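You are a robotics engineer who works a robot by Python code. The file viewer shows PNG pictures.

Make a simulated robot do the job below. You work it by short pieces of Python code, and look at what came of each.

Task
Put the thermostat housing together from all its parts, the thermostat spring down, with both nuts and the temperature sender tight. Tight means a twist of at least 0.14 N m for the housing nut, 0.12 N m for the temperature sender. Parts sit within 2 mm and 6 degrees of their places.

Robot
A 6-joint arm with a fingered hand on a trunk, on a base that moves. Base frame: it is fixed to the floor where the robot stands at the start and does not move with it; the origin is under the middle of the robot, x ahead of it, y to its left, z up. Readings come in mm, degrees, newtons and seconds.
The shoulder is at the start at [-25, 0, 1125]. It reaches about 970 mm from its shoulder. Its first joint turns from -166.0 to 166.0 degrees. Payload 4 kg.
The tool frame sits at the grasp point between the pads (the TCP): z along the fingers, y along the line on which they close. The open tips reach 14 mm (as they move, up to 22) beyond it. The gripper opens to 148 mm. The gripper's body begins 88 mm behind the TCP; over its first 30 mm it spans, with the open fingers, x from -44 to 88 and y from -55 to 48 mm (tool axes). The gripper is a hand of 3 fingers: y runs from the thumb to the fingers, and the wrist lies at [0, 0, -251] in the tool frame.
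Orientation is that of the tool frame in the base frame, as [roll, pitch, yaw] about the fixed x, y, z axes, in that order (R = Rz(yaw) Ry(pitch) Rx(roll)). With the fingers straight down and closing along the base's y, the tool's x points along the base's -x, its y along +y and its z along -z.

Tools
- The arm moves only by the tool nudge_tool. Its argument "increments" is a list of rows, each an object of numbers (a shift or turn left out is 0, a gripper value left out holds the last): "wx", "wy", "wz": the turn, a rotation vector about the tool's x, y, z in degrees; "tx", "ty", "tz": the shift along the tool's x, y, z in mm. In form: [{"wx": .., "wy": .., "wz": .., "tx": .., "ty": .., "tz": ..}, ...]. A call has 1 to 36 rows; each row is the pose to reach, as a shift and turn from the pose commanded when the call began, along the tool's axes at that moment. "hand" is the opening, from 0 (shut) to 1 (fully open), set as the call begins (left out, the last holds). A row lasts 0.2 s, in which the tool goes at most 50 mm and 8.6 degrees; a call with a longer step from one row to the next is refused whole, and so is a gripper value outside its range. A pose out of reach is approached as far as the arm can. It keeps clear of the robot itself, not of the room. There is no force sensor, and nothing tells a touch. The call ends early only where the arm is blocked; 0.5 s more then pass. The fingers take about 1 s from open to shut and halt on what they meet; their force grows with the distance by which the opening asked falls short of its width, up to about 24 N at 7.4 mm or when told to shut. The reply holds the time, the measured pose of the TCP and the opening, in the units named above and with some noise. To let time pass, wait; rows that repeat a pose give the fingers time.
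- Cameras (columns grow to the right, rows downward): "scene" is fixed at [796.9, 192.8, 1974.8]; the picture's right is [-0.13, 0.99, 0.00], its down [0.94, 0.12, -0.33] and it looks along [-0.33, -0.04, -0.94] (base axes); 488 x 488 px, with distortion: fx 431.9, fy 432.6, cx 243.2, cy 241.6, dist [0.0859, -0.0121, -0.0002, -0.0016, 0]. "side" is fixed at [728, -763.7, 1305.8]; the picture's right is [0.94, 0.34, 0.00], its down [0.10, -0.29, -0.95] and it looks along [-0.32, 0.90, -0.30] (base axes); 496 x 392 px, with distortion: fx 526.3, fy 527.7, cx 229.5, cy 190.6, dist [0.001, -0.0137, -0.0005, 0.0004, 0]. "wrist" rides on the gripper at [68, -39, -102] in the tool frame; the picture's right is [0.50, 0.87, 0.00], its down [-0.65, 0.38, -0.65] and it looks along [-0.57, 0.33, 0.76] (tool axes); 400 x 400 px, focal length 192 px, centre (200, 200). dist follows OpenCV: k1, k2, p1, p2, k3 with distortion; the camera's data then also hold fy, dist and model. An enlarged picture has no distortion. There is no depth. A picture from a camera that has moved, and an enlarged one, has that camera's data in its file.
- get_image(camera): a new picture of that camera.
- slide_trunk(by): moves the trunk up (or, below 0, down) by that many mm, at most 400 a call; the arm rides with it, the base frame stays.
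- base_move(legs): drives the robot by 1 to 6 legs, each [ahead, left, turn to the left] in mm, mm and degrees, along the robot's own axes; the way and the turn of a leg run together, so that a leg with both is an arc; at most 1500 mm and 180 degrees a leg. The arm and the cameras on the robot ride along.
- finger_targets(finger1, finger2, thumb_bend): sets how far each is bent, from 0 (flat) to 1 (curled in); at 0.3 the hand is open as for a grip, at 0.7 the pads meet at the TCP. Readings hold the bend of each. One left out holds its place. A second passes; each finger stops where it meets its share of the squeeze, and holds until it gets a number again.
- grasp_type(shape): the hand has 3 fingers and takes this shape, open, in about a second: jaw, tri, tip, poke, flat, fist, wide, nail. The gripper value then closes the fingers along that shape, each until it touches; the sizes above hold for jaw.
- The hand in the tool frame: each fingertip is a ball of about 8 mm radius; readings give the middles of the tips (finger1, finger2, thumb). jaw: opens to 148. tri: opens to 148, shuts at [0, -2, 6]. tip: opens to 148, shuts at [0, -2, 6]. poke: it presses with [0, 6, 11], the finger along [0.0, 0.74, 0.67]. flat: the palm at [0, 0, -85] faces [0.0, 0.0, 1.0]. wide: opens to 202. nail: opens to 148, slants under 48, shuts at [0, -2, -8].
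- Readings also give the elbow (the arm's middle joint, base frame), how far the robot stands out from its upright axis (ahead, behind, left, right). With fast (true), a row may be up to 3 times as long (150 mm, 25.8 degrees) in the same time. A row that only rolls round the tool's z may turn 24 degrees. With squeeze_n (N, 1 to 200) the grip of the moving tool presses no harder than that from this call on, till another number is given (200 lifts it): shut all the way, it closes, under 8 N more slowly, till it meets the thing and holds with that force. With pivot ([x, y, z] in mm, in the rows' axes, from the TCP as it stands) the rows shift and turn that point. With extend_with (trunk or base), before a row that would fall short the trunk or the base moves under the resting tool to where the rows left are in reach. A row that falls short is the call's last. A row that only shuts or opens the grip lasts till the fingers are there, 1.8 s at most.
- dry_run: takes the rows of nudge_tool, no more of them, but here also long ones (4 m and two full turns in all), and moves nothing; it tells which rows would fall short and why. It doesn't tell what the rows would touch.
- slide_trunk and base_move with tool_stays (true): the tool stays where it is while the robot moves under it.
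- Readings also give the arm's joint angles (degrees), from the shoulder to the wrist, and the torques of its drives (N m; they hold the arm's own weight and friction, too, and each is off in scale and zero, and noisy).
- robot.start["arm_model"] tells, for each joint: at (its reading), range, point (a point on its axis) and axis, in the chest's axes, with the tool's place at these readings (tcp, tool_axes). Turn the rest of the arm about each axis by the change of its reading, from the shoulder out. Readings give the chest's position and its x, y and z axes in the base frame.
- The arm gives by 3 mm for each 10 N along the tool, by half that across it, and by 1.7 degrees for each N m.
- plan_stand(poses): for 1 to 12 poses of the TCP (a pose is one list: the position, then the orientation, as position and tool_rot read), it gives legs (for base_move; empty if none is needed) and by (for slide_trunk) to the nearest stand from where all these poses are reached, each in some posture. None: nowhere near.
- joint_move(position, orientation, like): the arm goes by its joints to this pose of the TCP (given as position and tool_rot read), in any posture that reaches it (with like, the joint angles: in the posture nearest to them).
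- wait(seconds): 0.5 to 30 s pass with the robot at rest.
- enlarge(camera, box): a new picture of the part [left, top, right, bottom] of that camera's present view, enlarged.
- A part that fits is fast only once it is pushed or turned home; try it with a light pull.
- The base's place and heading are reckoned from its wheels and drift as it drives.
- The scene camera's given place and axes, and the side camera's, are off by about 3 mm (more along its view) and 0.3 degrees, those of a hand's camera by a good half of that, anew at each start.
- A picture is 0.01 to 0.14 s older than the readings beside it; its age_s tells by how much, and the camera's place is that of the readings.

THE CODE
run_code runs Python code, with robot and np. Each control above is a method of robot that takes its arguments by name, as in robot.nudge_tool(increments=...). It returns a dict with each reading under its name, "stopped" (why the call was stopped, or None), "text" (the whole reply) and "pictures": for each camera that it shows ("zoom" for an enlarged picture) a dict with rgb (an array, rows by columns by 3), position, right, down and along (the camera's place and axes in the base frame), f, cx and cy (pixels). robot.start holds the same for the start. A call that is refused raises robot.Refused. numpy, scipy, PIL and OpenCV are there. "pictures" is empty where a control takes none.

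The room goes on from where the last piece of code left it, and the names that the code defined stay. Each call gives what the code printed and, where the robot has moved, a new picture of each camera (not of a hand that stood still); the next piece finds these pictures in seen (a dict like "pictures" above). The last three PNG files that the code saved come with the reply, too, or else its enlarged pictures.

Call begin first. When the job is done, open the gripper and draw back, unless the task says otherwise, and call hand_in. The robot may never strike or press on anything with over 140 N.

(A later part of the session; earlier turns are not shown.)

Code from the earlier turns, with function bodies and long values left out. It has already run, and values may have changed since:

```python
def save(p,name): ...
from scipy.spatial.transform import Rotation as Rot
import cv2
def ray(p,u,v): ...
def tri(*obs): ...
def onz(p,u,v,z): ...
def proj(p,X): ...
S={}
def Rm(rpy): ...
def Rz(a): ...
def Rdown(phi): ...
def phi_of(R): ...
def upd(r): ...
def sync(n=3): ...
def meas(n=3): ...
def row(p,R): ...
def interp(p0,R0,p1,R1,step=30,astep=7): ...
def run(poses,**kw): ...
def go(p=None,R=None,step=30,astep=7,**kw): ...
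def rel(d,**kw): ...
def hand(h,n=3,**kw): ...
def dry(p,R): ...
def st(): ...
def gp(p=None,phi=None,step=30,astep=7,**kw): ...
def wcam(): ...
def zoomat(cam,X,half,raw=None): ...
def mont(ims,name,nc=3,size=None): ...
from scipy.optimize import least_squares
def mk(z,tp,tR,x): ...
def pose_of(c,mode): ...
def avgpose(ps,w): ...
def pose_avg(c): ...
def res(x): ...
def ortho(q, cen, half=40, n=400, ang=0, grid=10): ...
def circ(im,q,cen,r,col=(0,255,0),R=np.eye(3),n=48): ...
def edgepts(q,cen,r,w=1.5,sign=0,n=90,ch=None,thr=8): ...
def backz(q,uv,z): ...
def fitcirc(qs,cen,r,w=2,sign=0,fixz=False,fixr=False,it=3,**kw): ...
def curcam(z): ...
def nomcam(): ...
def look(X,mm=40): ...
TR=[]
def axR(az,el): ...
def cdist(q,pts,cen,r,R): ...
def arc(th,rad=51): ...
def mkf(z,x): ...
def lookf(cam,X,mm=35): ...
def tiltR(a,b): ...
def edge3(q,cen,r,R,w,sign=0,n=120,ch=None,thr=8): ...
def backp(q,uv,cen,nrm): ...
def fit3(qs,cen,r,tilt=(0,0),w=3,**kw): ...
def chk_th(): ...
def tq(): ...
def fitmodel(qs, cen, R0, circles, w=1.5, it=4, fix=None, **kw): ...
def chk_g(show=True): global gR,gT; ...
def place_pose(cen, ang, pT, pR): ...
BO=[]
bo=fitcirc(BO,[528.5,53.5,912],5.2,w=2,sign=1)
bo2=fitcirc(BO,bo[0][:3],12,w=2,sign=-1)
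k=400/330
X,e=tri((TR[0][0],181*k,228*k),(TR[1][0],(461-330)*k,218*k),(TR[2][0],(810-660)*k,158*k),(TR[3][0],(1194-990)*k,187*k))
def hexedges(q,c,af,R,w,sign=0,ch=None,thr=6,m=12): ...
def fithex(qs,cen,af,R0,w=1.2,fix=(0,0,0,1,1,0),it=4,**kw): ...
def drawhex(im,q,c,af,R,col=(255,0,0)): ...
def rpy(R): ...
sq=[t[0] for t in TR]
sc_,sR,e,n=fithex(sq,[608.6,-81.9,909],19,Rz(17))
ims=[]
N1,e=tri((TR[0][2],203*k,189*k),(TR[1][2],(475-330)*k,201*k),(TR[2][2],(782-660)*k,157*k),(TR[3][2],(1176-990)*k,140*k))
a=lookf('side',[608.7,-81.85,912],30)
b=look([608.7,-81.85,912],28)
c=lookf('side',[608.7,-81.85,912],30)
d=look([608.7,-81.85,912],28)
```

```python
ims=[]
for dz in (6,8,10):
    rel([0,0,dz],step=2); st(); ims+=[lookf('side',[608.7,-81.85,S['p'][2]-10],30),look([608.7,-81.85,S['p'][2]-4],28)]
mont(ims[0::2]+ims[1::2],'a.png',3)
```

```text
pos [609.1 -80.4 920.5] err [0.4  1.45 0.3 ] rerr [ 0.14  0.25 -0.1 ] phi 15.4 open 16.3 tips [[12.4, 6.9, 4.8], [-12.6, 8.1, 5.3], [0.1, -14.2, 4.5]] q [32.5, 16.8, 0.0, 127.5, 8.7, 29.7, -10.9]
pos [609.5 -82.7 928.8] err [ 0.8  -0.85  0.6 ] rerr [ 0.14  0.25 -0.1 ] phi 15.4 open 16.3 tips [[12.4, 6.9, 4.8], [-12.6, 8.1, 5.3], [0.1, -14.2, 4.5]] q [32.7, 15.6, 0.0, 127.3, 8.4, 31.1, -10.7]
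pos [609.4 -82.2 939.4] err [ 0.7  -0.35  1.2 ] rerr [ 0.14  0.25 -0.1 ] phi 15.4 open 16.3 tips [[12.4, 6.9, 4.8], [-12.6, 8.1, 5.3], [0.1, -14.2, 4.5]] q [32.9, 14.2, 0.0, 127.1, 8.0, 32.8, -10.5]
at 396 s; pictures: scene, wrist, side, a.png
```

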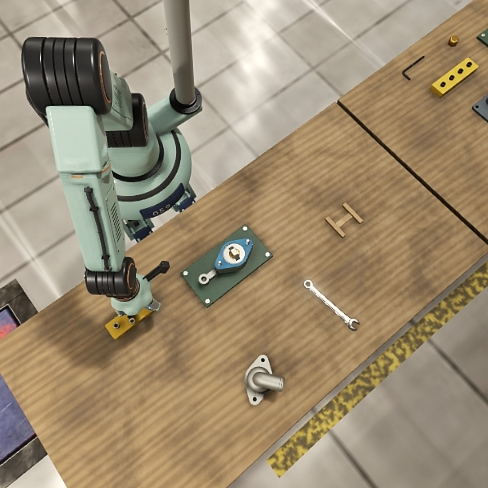

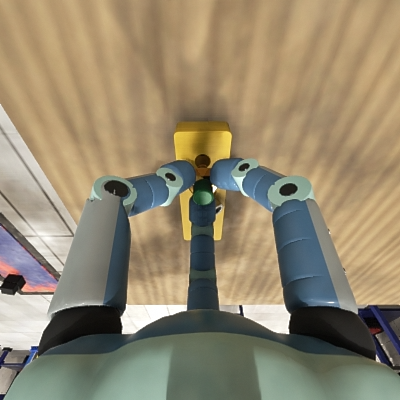

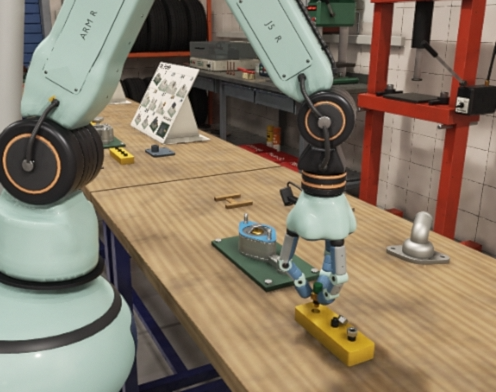

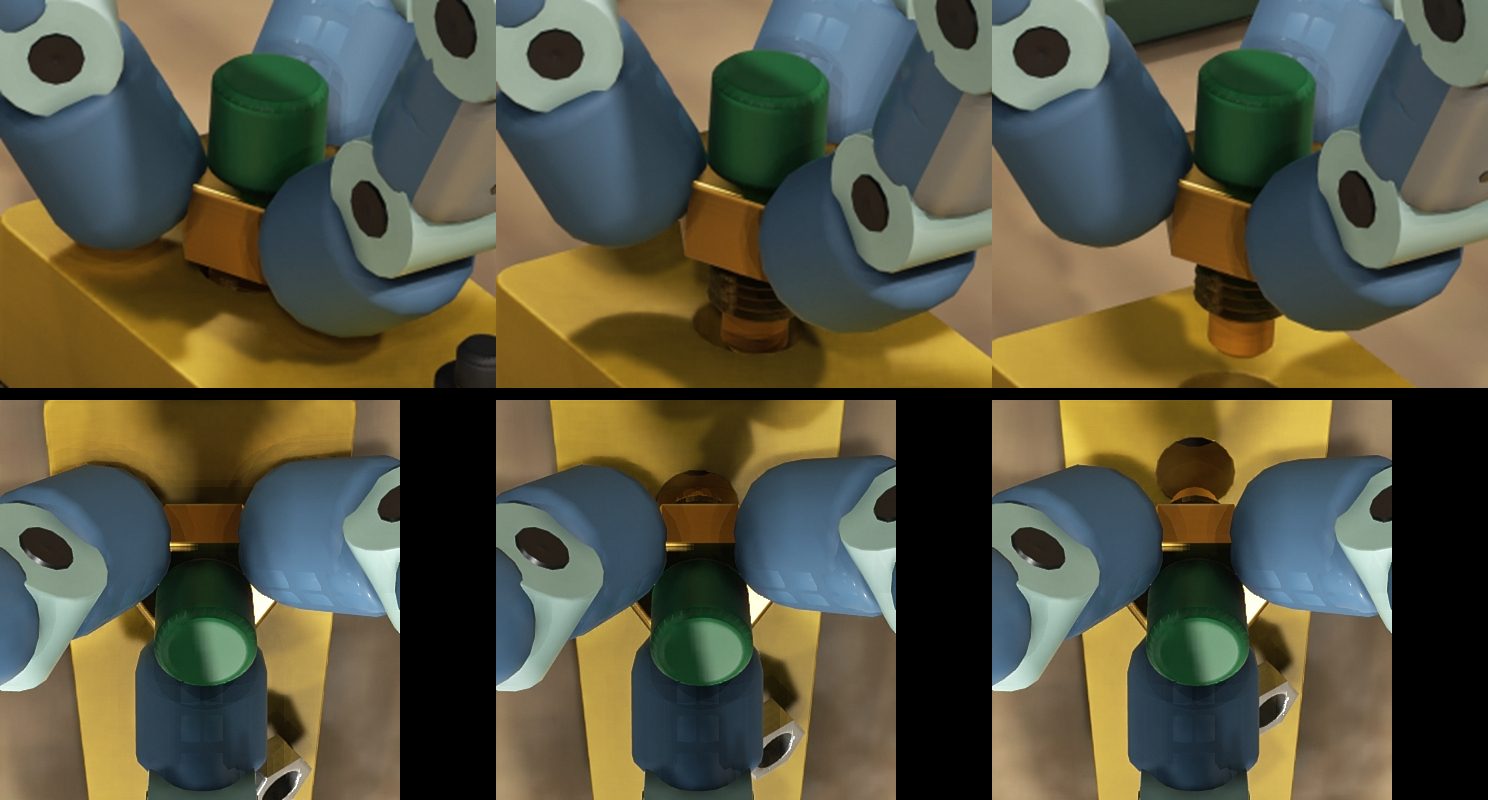

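```python
BP=np.array([528.0,52.9,911.9])
rel([0,0,14],step=4); gp([BP[0]+10,BP[1]-10,955],step=12); gp([BP[0],BP[1],955],step=5)
ims=[];SV=[]
for ph in (15.5,75.5,135.5,195.5):
    gp(phi=ph,astep=6); q=lookf('side',[BP[0],BP[1],928],28); SV.append(q); im=q['rgb'].copy()
    u=proj(q,[[BP[0],BP[1],900],[BP[0],BP[1],965]]); cv2.line(im,tuple(np.round(u[0]).astype(int)),tuple(np.round(u[1]).astype(int)),(255,0,0),1); circ(im,q,BP,7); ims.append(im); st()
w=look([BP[0],BP[1],935],30); im=w['rgb'].copy(); circ(im,w,BP,7); 
u=proj(w,[[BP[0],BP[1],900],[BP[0],BP[1],965]]); cv2.line(im,tuple(np.round(u[0]).astype(int)),tuple(np.round(u[1]).astype(int)),(255,0,0),1)
mont(ims+[im],'a.png',3)
```

```text
pos [527.8  54.5 954.2] err [-0.2  1.6 -0.8] rerr [ 0.14  0.25 -0.1 ] phi 15.4 open 15.3 tips [[10.9, 7.5, 5.4], [-13.3, 7.2, 5.0], [-0.5, -15.2, 6.1]] q [8.0, 9.3, 0.0, 129.6, 2.4, 33.7, 19.0]
pos [529.7  53.2 954.9] err [ 1.7  0.3 -0.1] rerr [ 0.    0.41 -0.1 ] phi 75.4 open 15.4 tips [[12.6, 7.4, 5.2], [-13.3, 7.2, 5.0], [-0.1, -13.7, 6.1]] q [8.1, 9.2, 0.0, 129.6, 2.2, 33.9, -41.0]
pos [530.   53.5 955.4] err [2.  0.6 0.4] rerr [-0.14 -0.    0.  ] phi 135.5 open 15.4 tips [[12.6, 7.4, 5.2], [-13.6, 7.8, 5.6], [0.6, -15.1, 5.7]] q [7.9, 9.2, 0.0, 129.6, 1.7, 33.8, -100.3]
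pos [528.9  53.5 956. ] err [0.9 0.6 1. ] rerr [-0.29 -0.08 -0.5 ] phi -165.0 open 15.3 tips [[12.6, 7.4, 5.2], [-13.4, 7.0, 5.0], [0.6, -15.1, 5.7]] q [7.7, 9.0, 0.0, 129.6, 1.4, 33.9, -159.6]
at 409 s; pictures: scene, wrist, side, a.png
```

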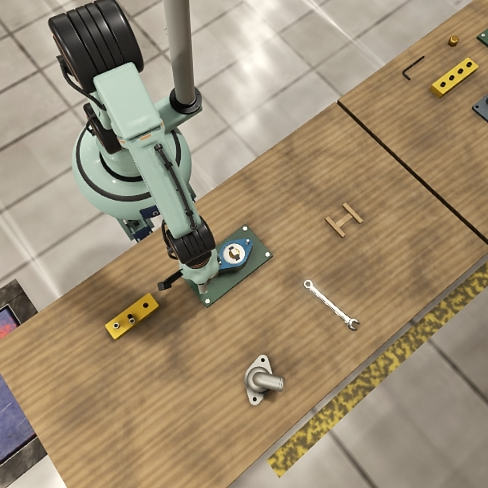

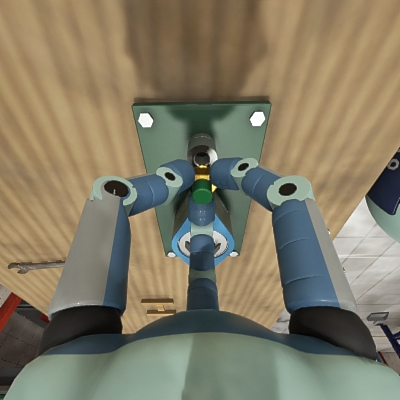

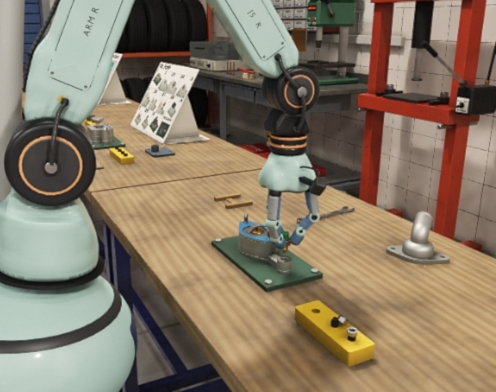

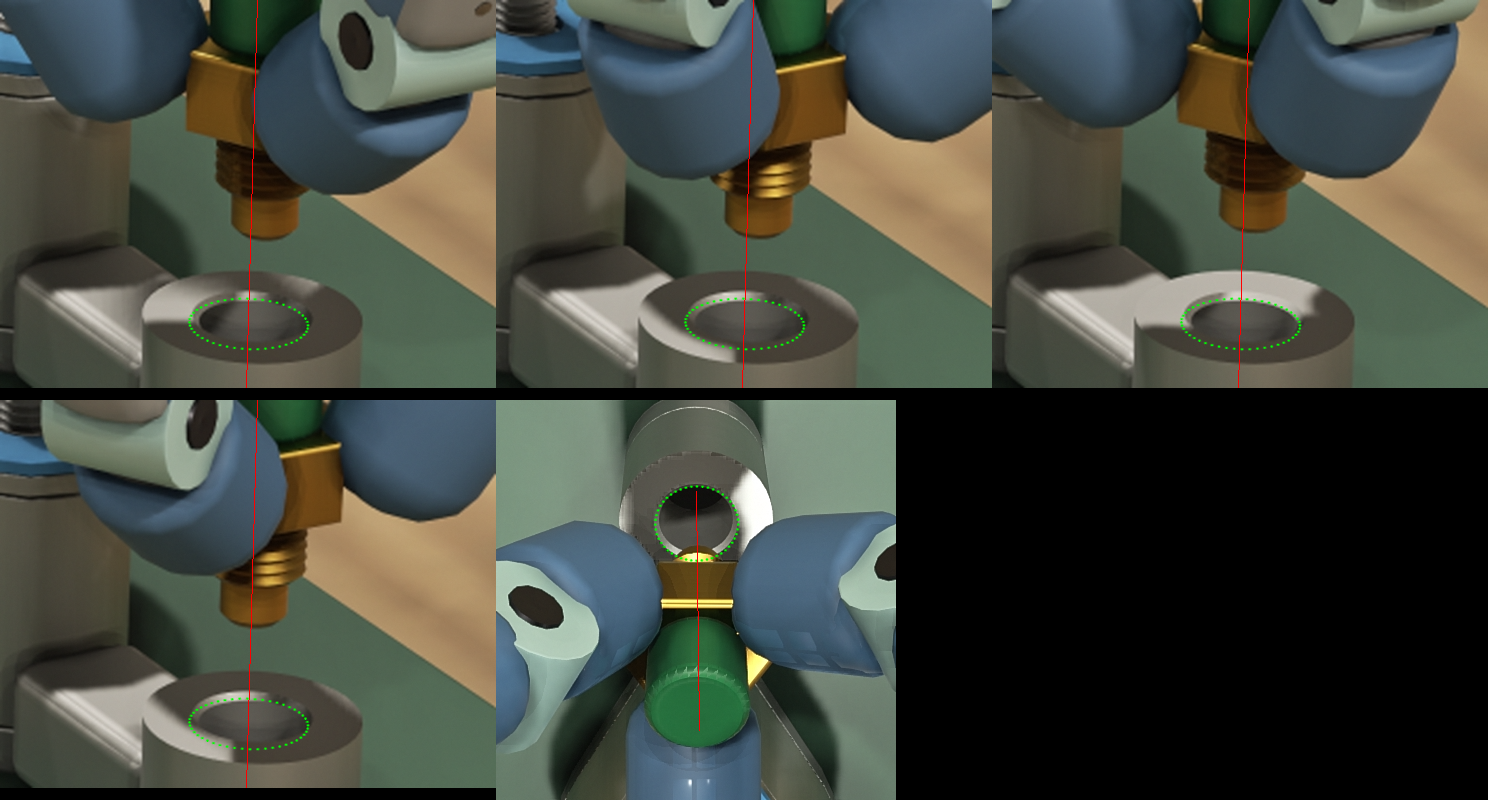

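```python
BQ=BP+[-0.35,-0.1,0]
gp([BQ[0],BQ[1],943],step=3); t0=tq(); print(t0)
for z in np.arange(942,927,-1.0):
    gp([BQ[0],BQ[1],z]); print(z,S['pm'],tq()-t0)
    if tq()[1]-t0[1]>1.2: break
mont([lookf('side',[BP[0],BP[1],922],28),look([BP[0],BP[1],922],28)],'a.png',2,600)
```

```text
[  0.35 -11.99  -0.19  -4.34  -0.01  -0.05  -0.01]
942.0 [527.6  53.1 942.8] [-0.52 -0.35 -0.03  0.06 -0.03  0.03  0.04]
941.0 [528.4  53.4 942.1] [-0.26 -0.03  0.11 -0.05 -0.03  0.12  0.01]
940.0 [529.3  53.5 940. ] [-0.45 -0.27  0.03  0.18 -0.03  0.04  0.04]
939.0 [528.7  54.3 939.8] [-0.32 -0.38  0.23  0.1  -0.01  0.01  0.04]
938.0 [529.   53.  937.9] [-0.76 -0.72  0.08  0.34 -0.07  0.03  0.06]
937.0 [528.1  53.5 937.5] [-0.4  -1.06  0.06 -0.15 -0.04  0.15  0.03]
936.0 [528.1  54.6 937.7] [-0.47 -0.27  0.09  0.31 -0.05  0.02  0.03]
935.0 [528.   52.9 934.9] [-0.38 -0.49 -0.09  0.26  0.    0.12  0.05]
934.0 [528.7  54.2 934.6] [-1.08  0.46  0.13  1.42  0.05  0.48  0.08]
933.0 [529.1  52.4 933. ] [-0.87 -0.08 -0.07  0.87  0.06  0.41  0.07]
932.0 [529.2  52.4 932.9] [-0.13  0.27 -0.06  0.41  0.08  0.29  0.01]
931.0 [529.3  52.4 932.6] [-0.31  0.31  0.    0.95  0.    0.35  0.03]
930.0 [527.9  53.7 933.2] [ 0.8   1.61 -0.04  2.24 -0.25  0.32  0.05]
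at 416 s; pictures: scene, wrist, side, a.png
```

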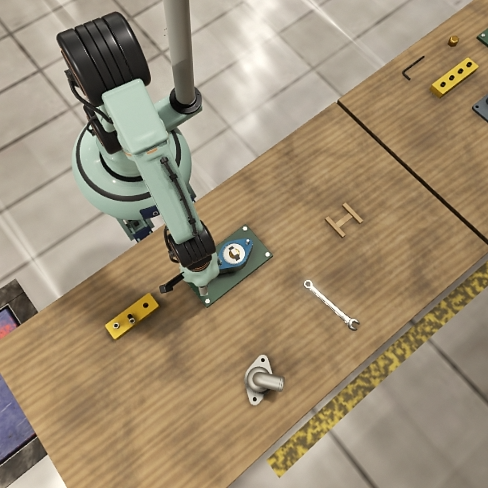

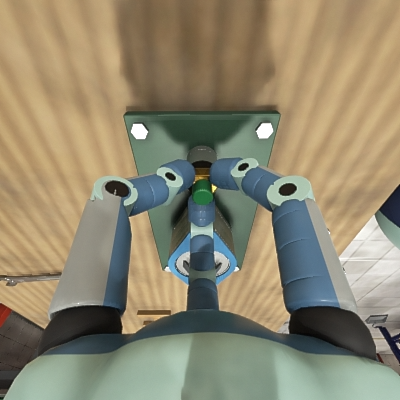

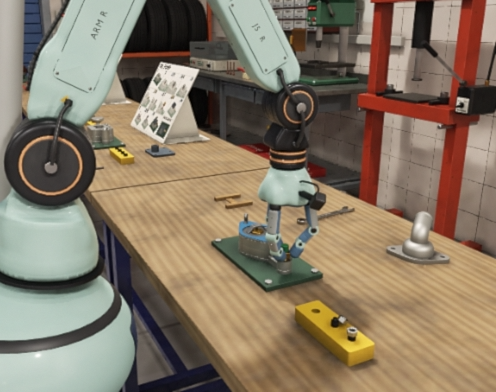

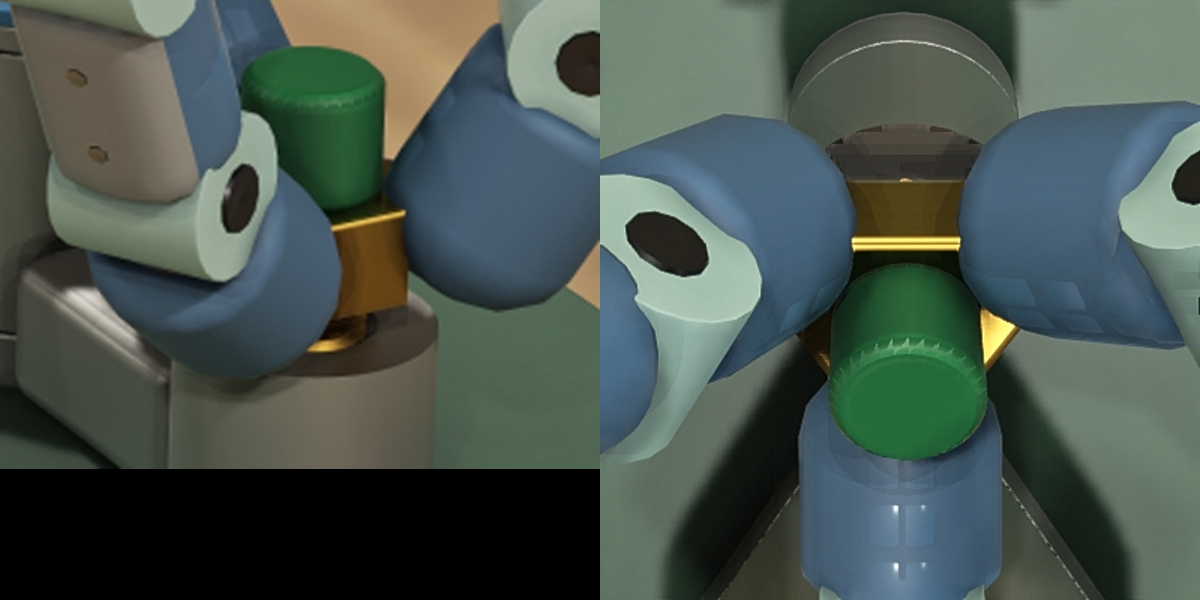

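```python
gp([BQ[0],BQ[1],930.8])
ims=[]
for k_ in range(10):
    gp(S['p']+[0,0,-0.12],S['phi']-30,astep=6); print(round(S['phi']),S['p'][2].round(1),S['pm'],tq(),S['r']['opening'],round((phi_of(S['Rm'])-S['phi']+180)%360-180,1))
    if k_%2==1: ims.append(lookf('side',[BP[0],BP[1],922],24))
    if abs(tq()[6])>0.25: break
ims.append(look([BP[0],BP[1],922],28))
mont(ims,'a.png',3)
```

```text
166 930.7 [527.8  53.7 933.1] [ -0.54 -10.76   0.    -2.47   0.02   0.19   0.05] 15.4 -0.1
136 930.6 [527.6  53.7 933. ] [  0.   -11.54  -0.14  -3.02   0.17  -0.06   0.03] 15.8 -0.2
106 930.4 [527.2  53.5 932.4] [ -0.45 -11.27  -0.04  -4.73   0.07  -0.43   0.07] 16.1 0.1
76 930.3 [526.8  53.6 932.2] [  0.5  -11.3   -0.12  -4.21  -0.02  -0.24   0.07] 16.5 -0.3
46 930.2 [526.7  53.9 932.1] [  0.42 -11.12  -0.19  -4.37  -0.22  -0.23   0.07] 16.5 0.1
16 930.1 [527.7  53.8 931.7] [  0.28 -11.79  -0.08  -3.83  -0.21  -0.31   0.04] 16.5 -0.2
-14 930.0 [528.2  53.8 931.5] [  1.67 -11.28  -0.25  -3.08  -0.41   0.04   0.11] 16.6 -0.2
-44 929.8 [528.6  55.8 931.9] [  0.4  -12.15  -0.29  -4.15  -0.02   0.14   0.  ] 16.6 -0.1
-74 929.7 [529.1  55.8 931.6] [  0.57 -11.31  -0.14  -2.62  -0.22   0.33   0.07] 16.6 -0.3
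-104 929.6 [529.8  54.3 929.5] [  1.1  -11.2   -0.24  -2.79  -0.34   0.24   0.03] 16.6 -0.4
at 430 s; pictures: scene, wrist, side, a.png
```

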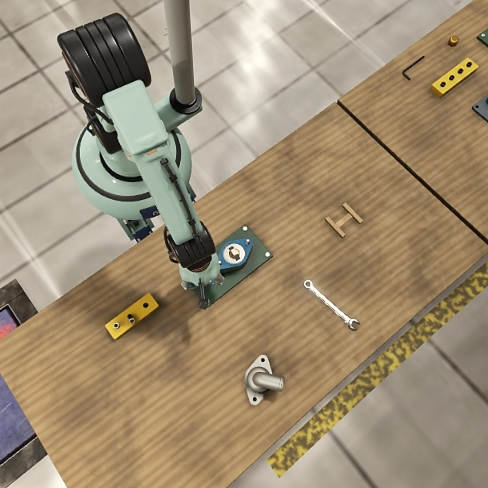

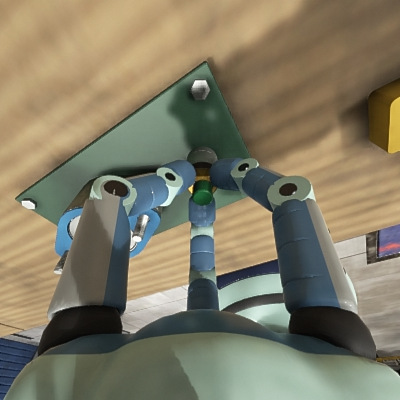

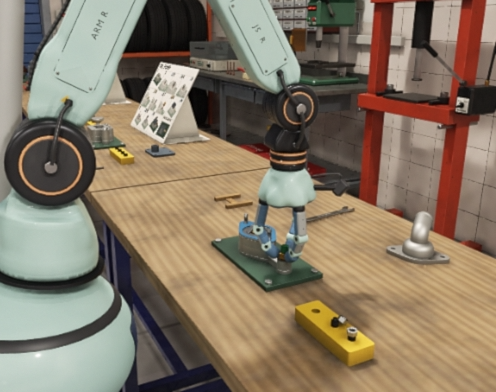

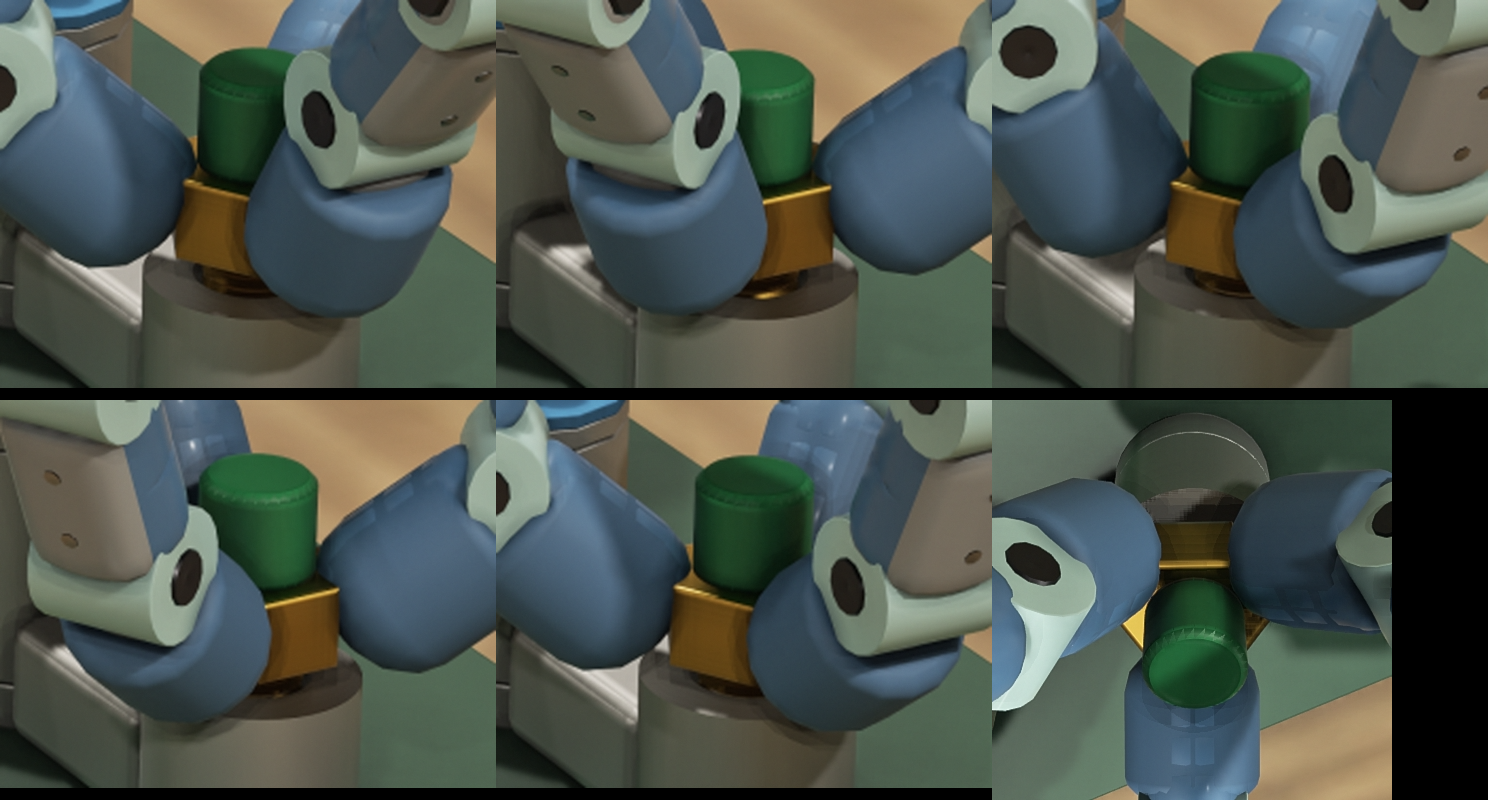

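```python
def capz():
    q=lookf('side',[BP[0],BP[1],925],24); a=q['rgb'].astype(float)
    g=(a[...,1]-np.maximum(a[...,0],a[...,2]))/(a.sum(2)+20)
    u0=int(proj(q,[BP[0],BP[1],938])[0])+3; pr=cv2.GaussianBlur(g,(0,0),1)[:,u0-6:u0+7].mean(1)
    v=np.argmax(pr>0.16); v=v-1+(0.16-pr[v-1])/(pr[v]-pr[v-1])
    zs=np.linspace(920,950,301); dh=(BP-q['position'])*[1,1,0]; dh/=np.linalg.norm(dh)
    vv=proj(q,np.array([BP[0],BP[1],0])+dh*5.5+zs[:,None]*[0,0,1])[:,1]
    return float(np.interp(-v,-vv,zs)),q
print(capz()[0])
hand(0.19,n=4); print(capz()[0]); st()
gp([BQ[0],BQ[1]+0.3,928],195.5,astep=8); z,q0=capz(); print(z)
w0=look([BP[0],BP[1],922],28)
hand(0.0,n=4,squeeze_n=12); st(); print(tq())
ims=[q0,w0]
for k_ in range(10):
    gp(S['p']+[0,0,-0.12],S['phi']-30,astep=6); z,q=capz(); print(round(S['phi']),S['p'][2].round(1),round(z,2),S['pm'],tq(),S['r']['opening'],round((phi_of(S['Rm'])-S['phi']+180)%360-180,1))
    if k_%3==0: ims.append(q)
    if abs(tq()[6])>0.2: break
mont(ims,'a.png',3)
```

```text
938.126547887963
938.1497615636559
pos [529.9  52.9 929.5] err [ 2.25  0.1  -0.1 ] rerr [ 0.07 -0.12 -0.3 ] phi -104.8 open 28.1 tips [[18.7, 10.9, 5.9], [-19.0, 11.2, 5.8], [-0.9, -21.6, 5.4]] q [7.9, 12.5, 0.0, 130.6, 2.1, 29.3, 139.4]
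938.1552915031976
pos [529.3  53.5 927.7] err [ 1.65  0.4  -0.3 ] rerr [-0.1  -0.03 -0.1 ] phi -164.6 open 18.1 tips [[12.5, 6.8, 4.7], [-13.8, 7.1, 5.1], [0.0, -15.0, 5.3]] q [7.7, 12.8, 0.0, 130.8, 1.8, 28.9, -160.3]
[  0.31 -12.99  -0.16  -4.19  -0.15  -0.05   0.01]
166 927.9 937.96 [529.1  53.7 928.1] [ -0.69 -13.71  -0.07  -4.25   0.     0.31   0.09] 18.1 -0.2
136 927.8 937.9 [529.3  53.7 927.7] [  0.21 -13.71  -0.12  -4.7    0.06  -0.02   0.07] 18.1 -0.4
106 927.6 944.19 [529.3  53.7 927.7] [  0.16 -14.19  -0.27  -4.45   0.02  -0.08   0.05] 18.1 -0.0
76 927.5 937.65 [529.4  53.8 927.7] [ -0.08 -13.7   -0.14  -4.88   0.02  -0.04   0.03] 18.0 0.0
46 927.4 937.42 [529.4  53.7 927.9] [ -0.53 -13.68  -0.06  -3.99   0.     0.1    0.07] 17.0 -0.1
16 927.3 937.39 [529.5  53.5 927.9] [  0.31 -13.38  -0.15  -4.69   0.02   0.1    0.07] 17.1 -0.1
-14 927.2 946.68 [529.3  53.5 927.7] [ -0.25 -13.08  -0.13  -4.1   -0.01  -0.01   0.06] 17.3 -0.2
-44 927.0 937.15 [529.   53.6 927.8] [ -0.62 -14.04  -0.2   -4.04   0.07   0.6    0.06] 16.5 -0.4
-74 926.9 936.91 [529.3  53.7 927.5] [ -0.06 -13.36  -0.24  -4.73  -0.01   0.07   0.02] 16.5 -0.4
-104 926.8 936.9 [529.3  53.7 927.4] [  0.32 -13.33  -0.33  -4.85   0.08   0.1    0.04] 16.5 -0.3
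at 455 s; pictures: scene, wrist, side, a.png
```

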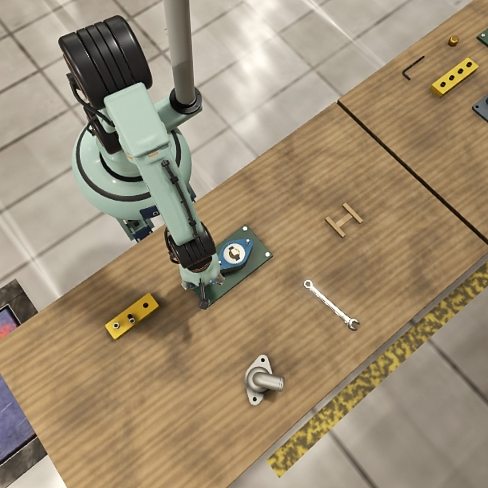

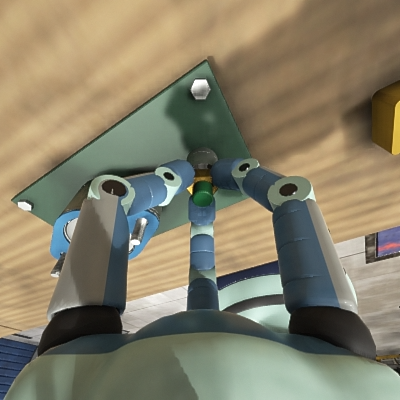

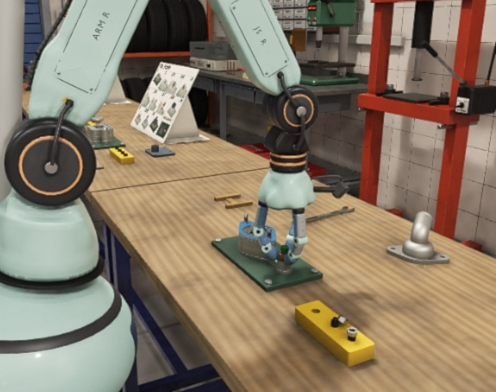

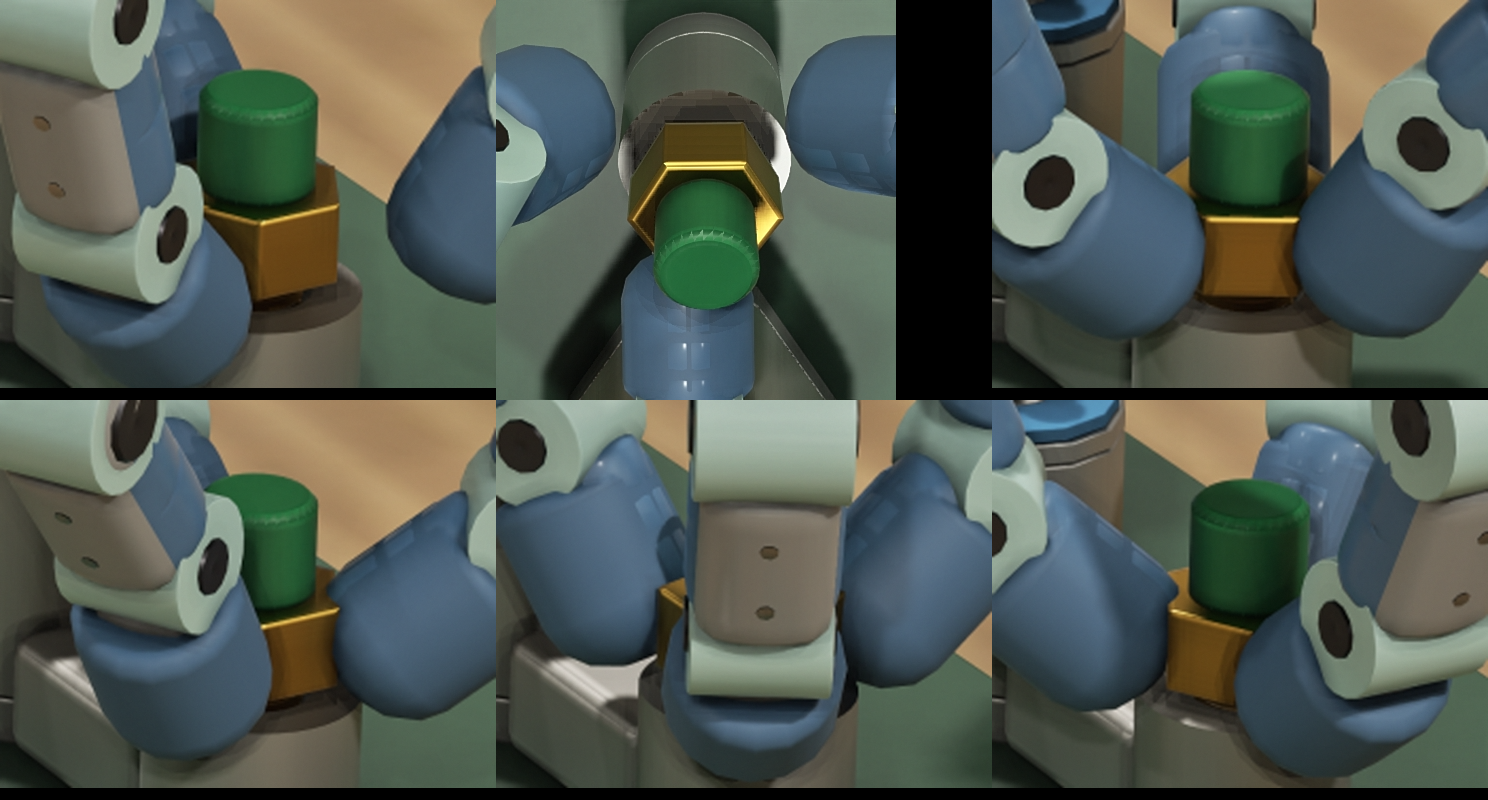

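```python
def t7(n=3):
    v=[tq()[6]]
    for i in range(n-1): upd(robot.wait(seconds=0.5)); v.append(tq()[6])
    return float(np.mean(v))
def stroke(z0,sq,dphi=20,lim=0.14,ph0=195.5,ph1=-104.5):
    hand(0.19,n=4); 
    gp([BQ[0],BQ[1]+0.3,z0],ph0,astep=8); print('zero',t7(5),'cap',capz()[0])
    hand(0.0,n=4,squeeze_n=sq)
    while S['phi']>ph1+0.1:
        gp(S['p']+[0,0,-1.5*dphi/360],S['phi']-dphi,astep=5); t=t7(2)
        print(round(S['phi']),round(t,3),S['r']['opening'],round((phi_of(S['Rm'])-S['phi']+180)%360-180,1),end=' | ')
        if t>lim: return True
    return False
done=stroke(926.6,18); z,q=capz(); print(done,z)
mont([q,look([BP[0],BP[1],922],28)],'a.png',2,600)
```

```text
zero -0.154 cap 936.8835216168894
176 0.015 14.9 -0.1 | 156 0.025 14.9 -0.3 | 136 0.065 14.9 -0.0 | 116 0.035 15.2 -0.3 | 96 0.04 14.9 -0.2 | 76 0.05 14.8 0.2 | 56 0.065 14.8 -0.0 | 36 0.03 14.9 0.1 | 16 0.07 15.1 0.1 | -4 0.06 15.1 -0.1 | -24 0.06 15.0 -0.2 | -44 0.16 15.1 0.1 | True 935.923037645555
at 490 s; pictures: scene, wrist, side, a.png
```

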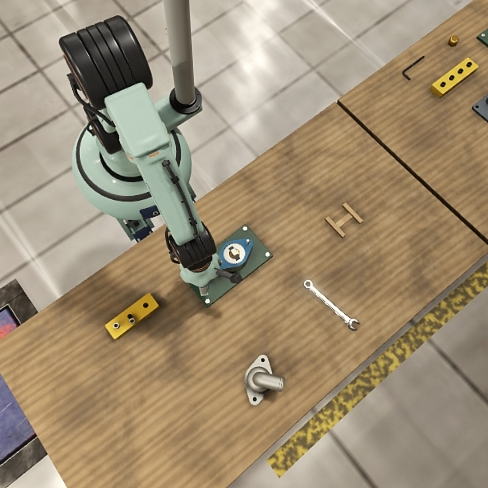

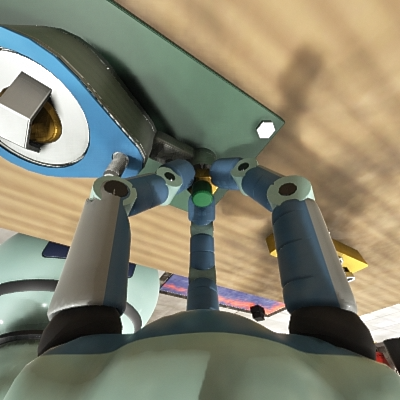

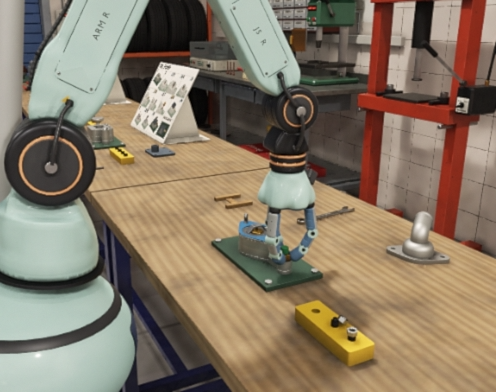

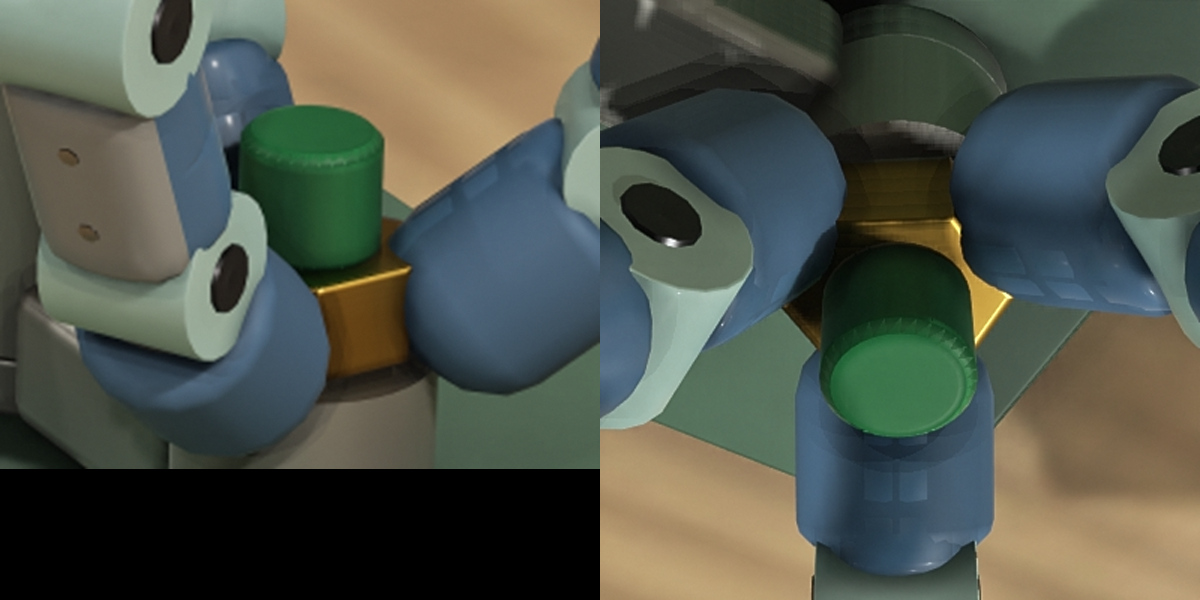

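```python
hand(0.0,n=2,squeeze_n=200); print(t7(4))
ims=[look([BP[0],BP[1],922],20)]
for k_ in range(8):
    gp(phi=S['phi']-3,astep=1.5); t=t7(4); print(round(S['phi'],1),round(t,3),S['r']['opening'],round((phi_of(S['Rm'])-S['phi']+180)%360-180,1),S['r']['fingertips'])
    ims.append(look([BP[0],BP[1],922],20))
    if t>0.27: break
print(capz()[0])
mont(ims,'a.png',3)
```

```text
0.1375
-47.5 0.14 14.7 -0.2 [[13.0, 7.3, 5.3], [-12.7, 7.2, 5.2], [0.0, -14.3, 3.9]]
-50.5 0.117 14.9 0.0 [[12.7, 7.9, 5.0], [-12.7, 7.2, 5.2], [0.0, -14.3, 3.9]]
-53.5 0.112 15.1 -0.1 [[12.0, 8.1, 5.8], [-12.7, 7.2, 5.2], [0.0, -14.3, 3.9]]
-56.5 0.085 15.4 0.2 [[12.0, 8.1, 5.8], [-12.7, 7.2, 5.2], [0.0, -14.3, 3.9]]
-59.5 0.105 15.4 0.1 [[12.3, 6.5, 5.8], [-12.7, 7.2, 5.2], [0.0, -14.3, 3.9]]
-62.5 0.165 15.5 0.1 [[13.9, 7.4, 4.7], [-12.7, 7.2, 5.2], [0.0, -14.3, 3.9]]
-65.5 0.143 15.5 0.0 [[13.9, 7.4, 4.7], [-12.7, 7.2, 5.2], [0.0, -14.3, 3.9]]
-68.5 0.185 15.5 0.3 [[13.9, 7.4, 4.7], [-12.7, 7.2, 5.2], [0.0, -14.3, 3.9]]
935.744383718293
at 512 s; pictures: scene, wrist, side, a.png
```

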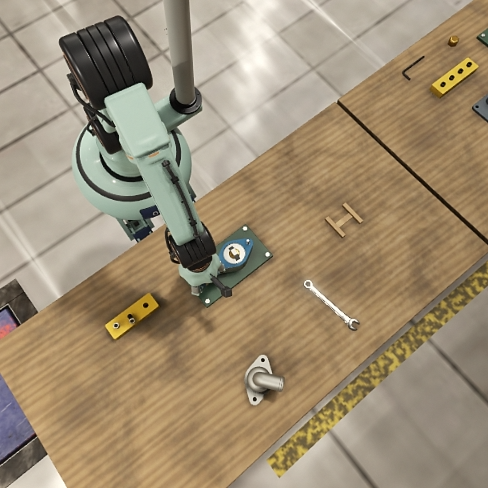

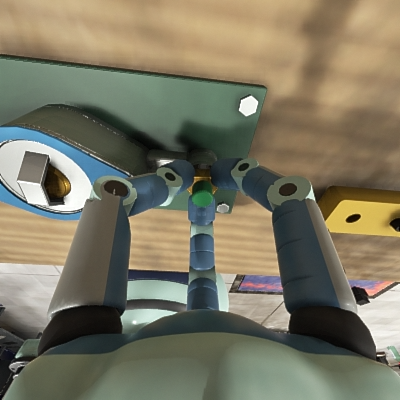

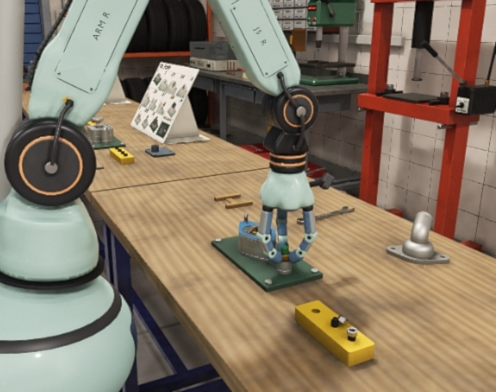

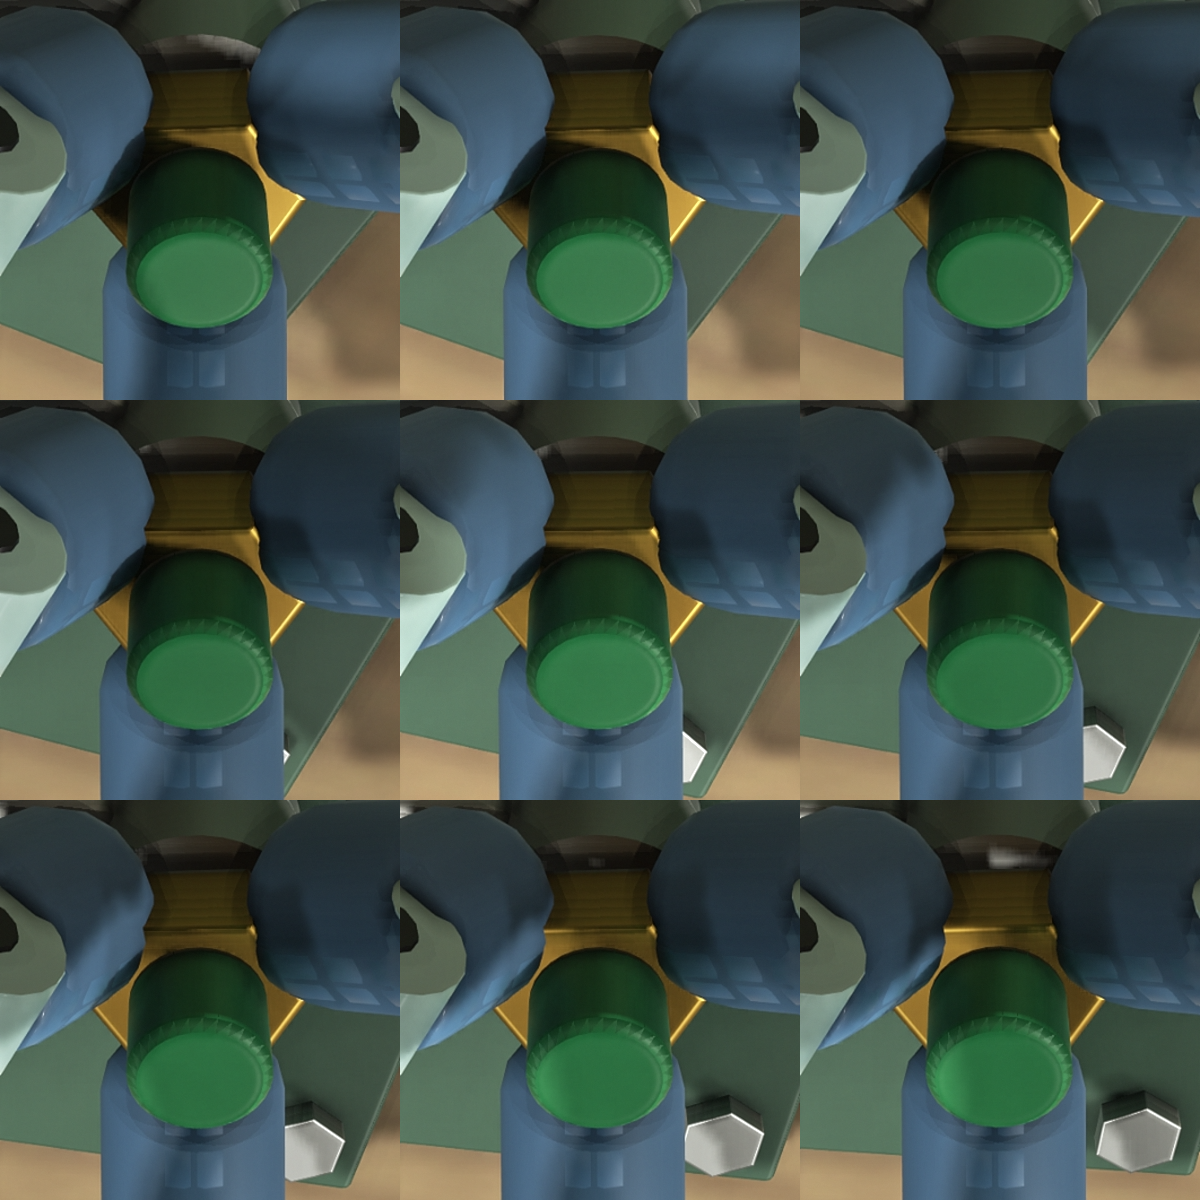

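```python
ims=[]
for k_ in range(12):
    gp(phi=S['phi']-5,astep=2.5); t=t7(4); print(round(S['phi'],1),round(t,3),S['r']['opening'],round((phi_of(S['Rm'])-S['phi']+180)%360-180,1),round(capz()[0],2),tq())
    ims.append(look([BP[0],BP[1],922],20))
    if t>0.29: break
mont(ims,'a.png',4,330)
```

```text
-73.5 0.18 15.5 0.0 935.72 [  0.45 -12.56  -0.16  -3.93   0.08   0.05   0.19]
-78.5 0.142 15.3 -0.1 935.22 [  0.25 -11.56   0.03  -3.56   0.07  -0.1    0.15]
-83.5 0.118 15.0 -0.1 935.45 [  0.22 -11.52  -0.17  -3.51   0.04  -0.05   0.14]
-88.5 0.083 15.5 0.2 935.44 [  0.88 -12.24  -0.3   -3.12  -0.27   0.28   0.11]
-93.5 0.143 15.4 0.1 935.37 [  0.91 -11.28  -0.17  -2.99  -0.15   0.17   0.15]
-98.5 0.148 15.1 0.1 935.47 [ -0.29 -12.07  -0.16  -2.81   0.21   0.58   0.13]
-103.5 0.175 15.2 0.0 935.61 [  0.21 -11.5   -0.19  -3.23   0.07   0.12   0.2 ]
-108.5 0.15 15.7 -0.0 935.64 [  0.11 -11.44  -0.14  -3.15   0.02   0.11   0.16]
-113.5 0.103 15.7 0.2 935.61 [ -0.01 -11.45  -0.24  -3.06   0.03   0.13   0.1 ]
-118.5 0.092 15.2 -0.1 935.57 [  0.65 -12.29  -0.26  -3.04  -0.31   0.26   0.1 ]
-123.5 0.155 15.3 0.0 935.54 [  0.73 -12.19  -0.19  -3.12  -0.19   0.36   0.15]
-128.5 0.163 15.3 0.2 944.06 [  0.39 -12.39  -0.11  -3.83   0.01   0.07   0.16]
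at 541 s; pictures: scene, wrist, side, a.png
```

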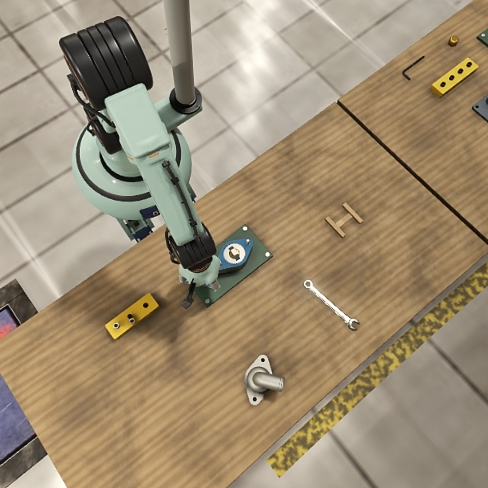

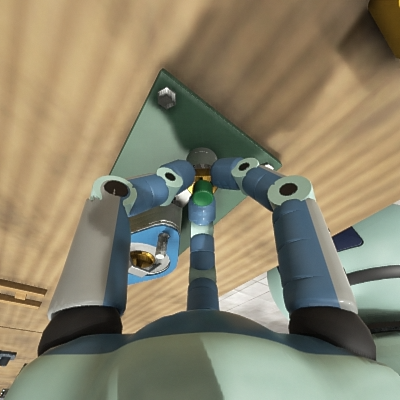

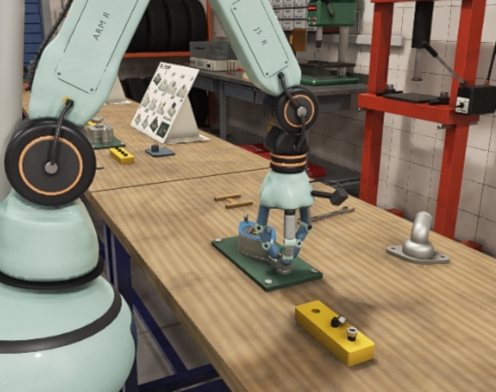

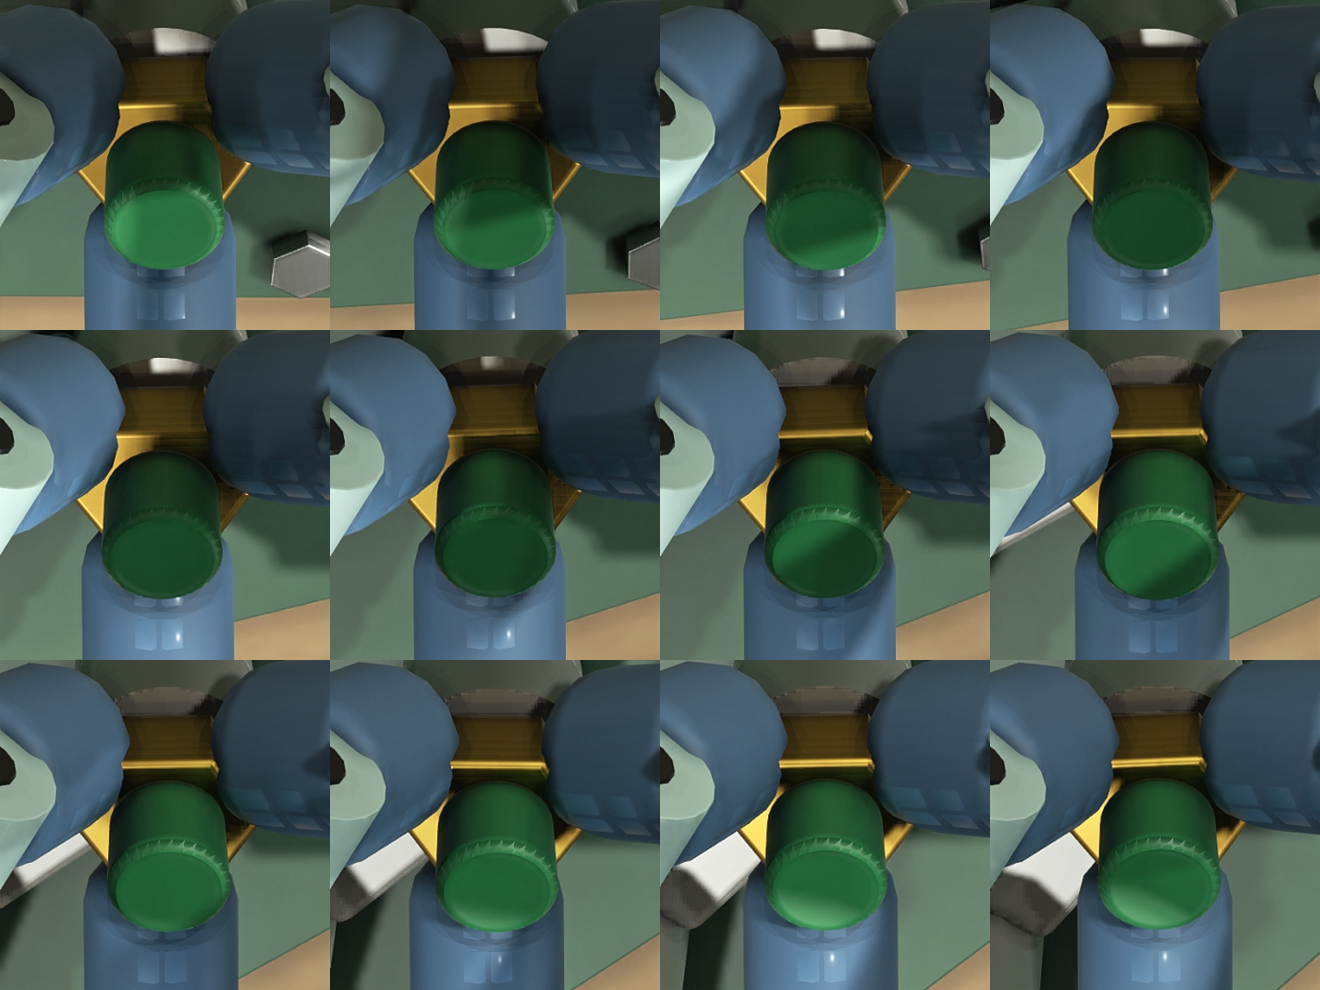

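```python
hand(0.19,n=4); gp([BQ[0],BQ[1]+0.3,928],171.5,astep=8); z,q0=capz(); print(z); w0=look([BP[0],BP[1],917],22)
hand(0.0,n=4,squeeze_n=200); st()
ims=[q0,w0]
while S['phi']>-128:
    gp(S['p']+[0,0,-1.5*10/360],S['phi']-10,astep=5); t=t7(3)
    print(round(S['phi']),round(t,3),S['r']['opening'],round((phi_of(S['Rm'])-S['phi']+180)%360-180,1),end=' | ')
    if t>0.17: break
z,q=capz(); print(z); ims+=[q,look([BP[0],BP[1],917],22)]
mont(ims,'a.png',2,500)
```

```text
935.5031127068482
pos [528.7  52.7 927.9] err [ 1.05 -0.4  -0.1 ] rerr [-0.28  0.14 -0.1 ] phi 171.4 open 16.1 tips [[12.5, 7.8, 4.8], [-13.5, 7.6, 4.9], [-0.2, -14.1, 4.6]] q [7.8, 12.9, 0.0, 130.6, 1.9, 29.3, -136.5]
162 0.097 15.9 0.0 | 152 0.05 15.4 -0.1 | 142 0.13 15.7 0.1 | 132 0.073 15.6 0.2 | 122 0.06 15.6 0.0 | 112 0.147 15.8 0.2 | 102 0.107 15.9 0.2 | 92 0.073 15.9 -0.1 | 82 0.103 16.0 -0.1 | 72 0.11 16.0 0.1 | 62 0.067 15.9 -0.1 | 52 0.157 16.0 -0.1 | 42 0.1 15.9 -0.2 | 32 0.127 15.6 -0.0 | 22 0.22 16.2 0.0 | 934.7350639478009
at 580 s; pictures: scene, wrist, side, a.png
```

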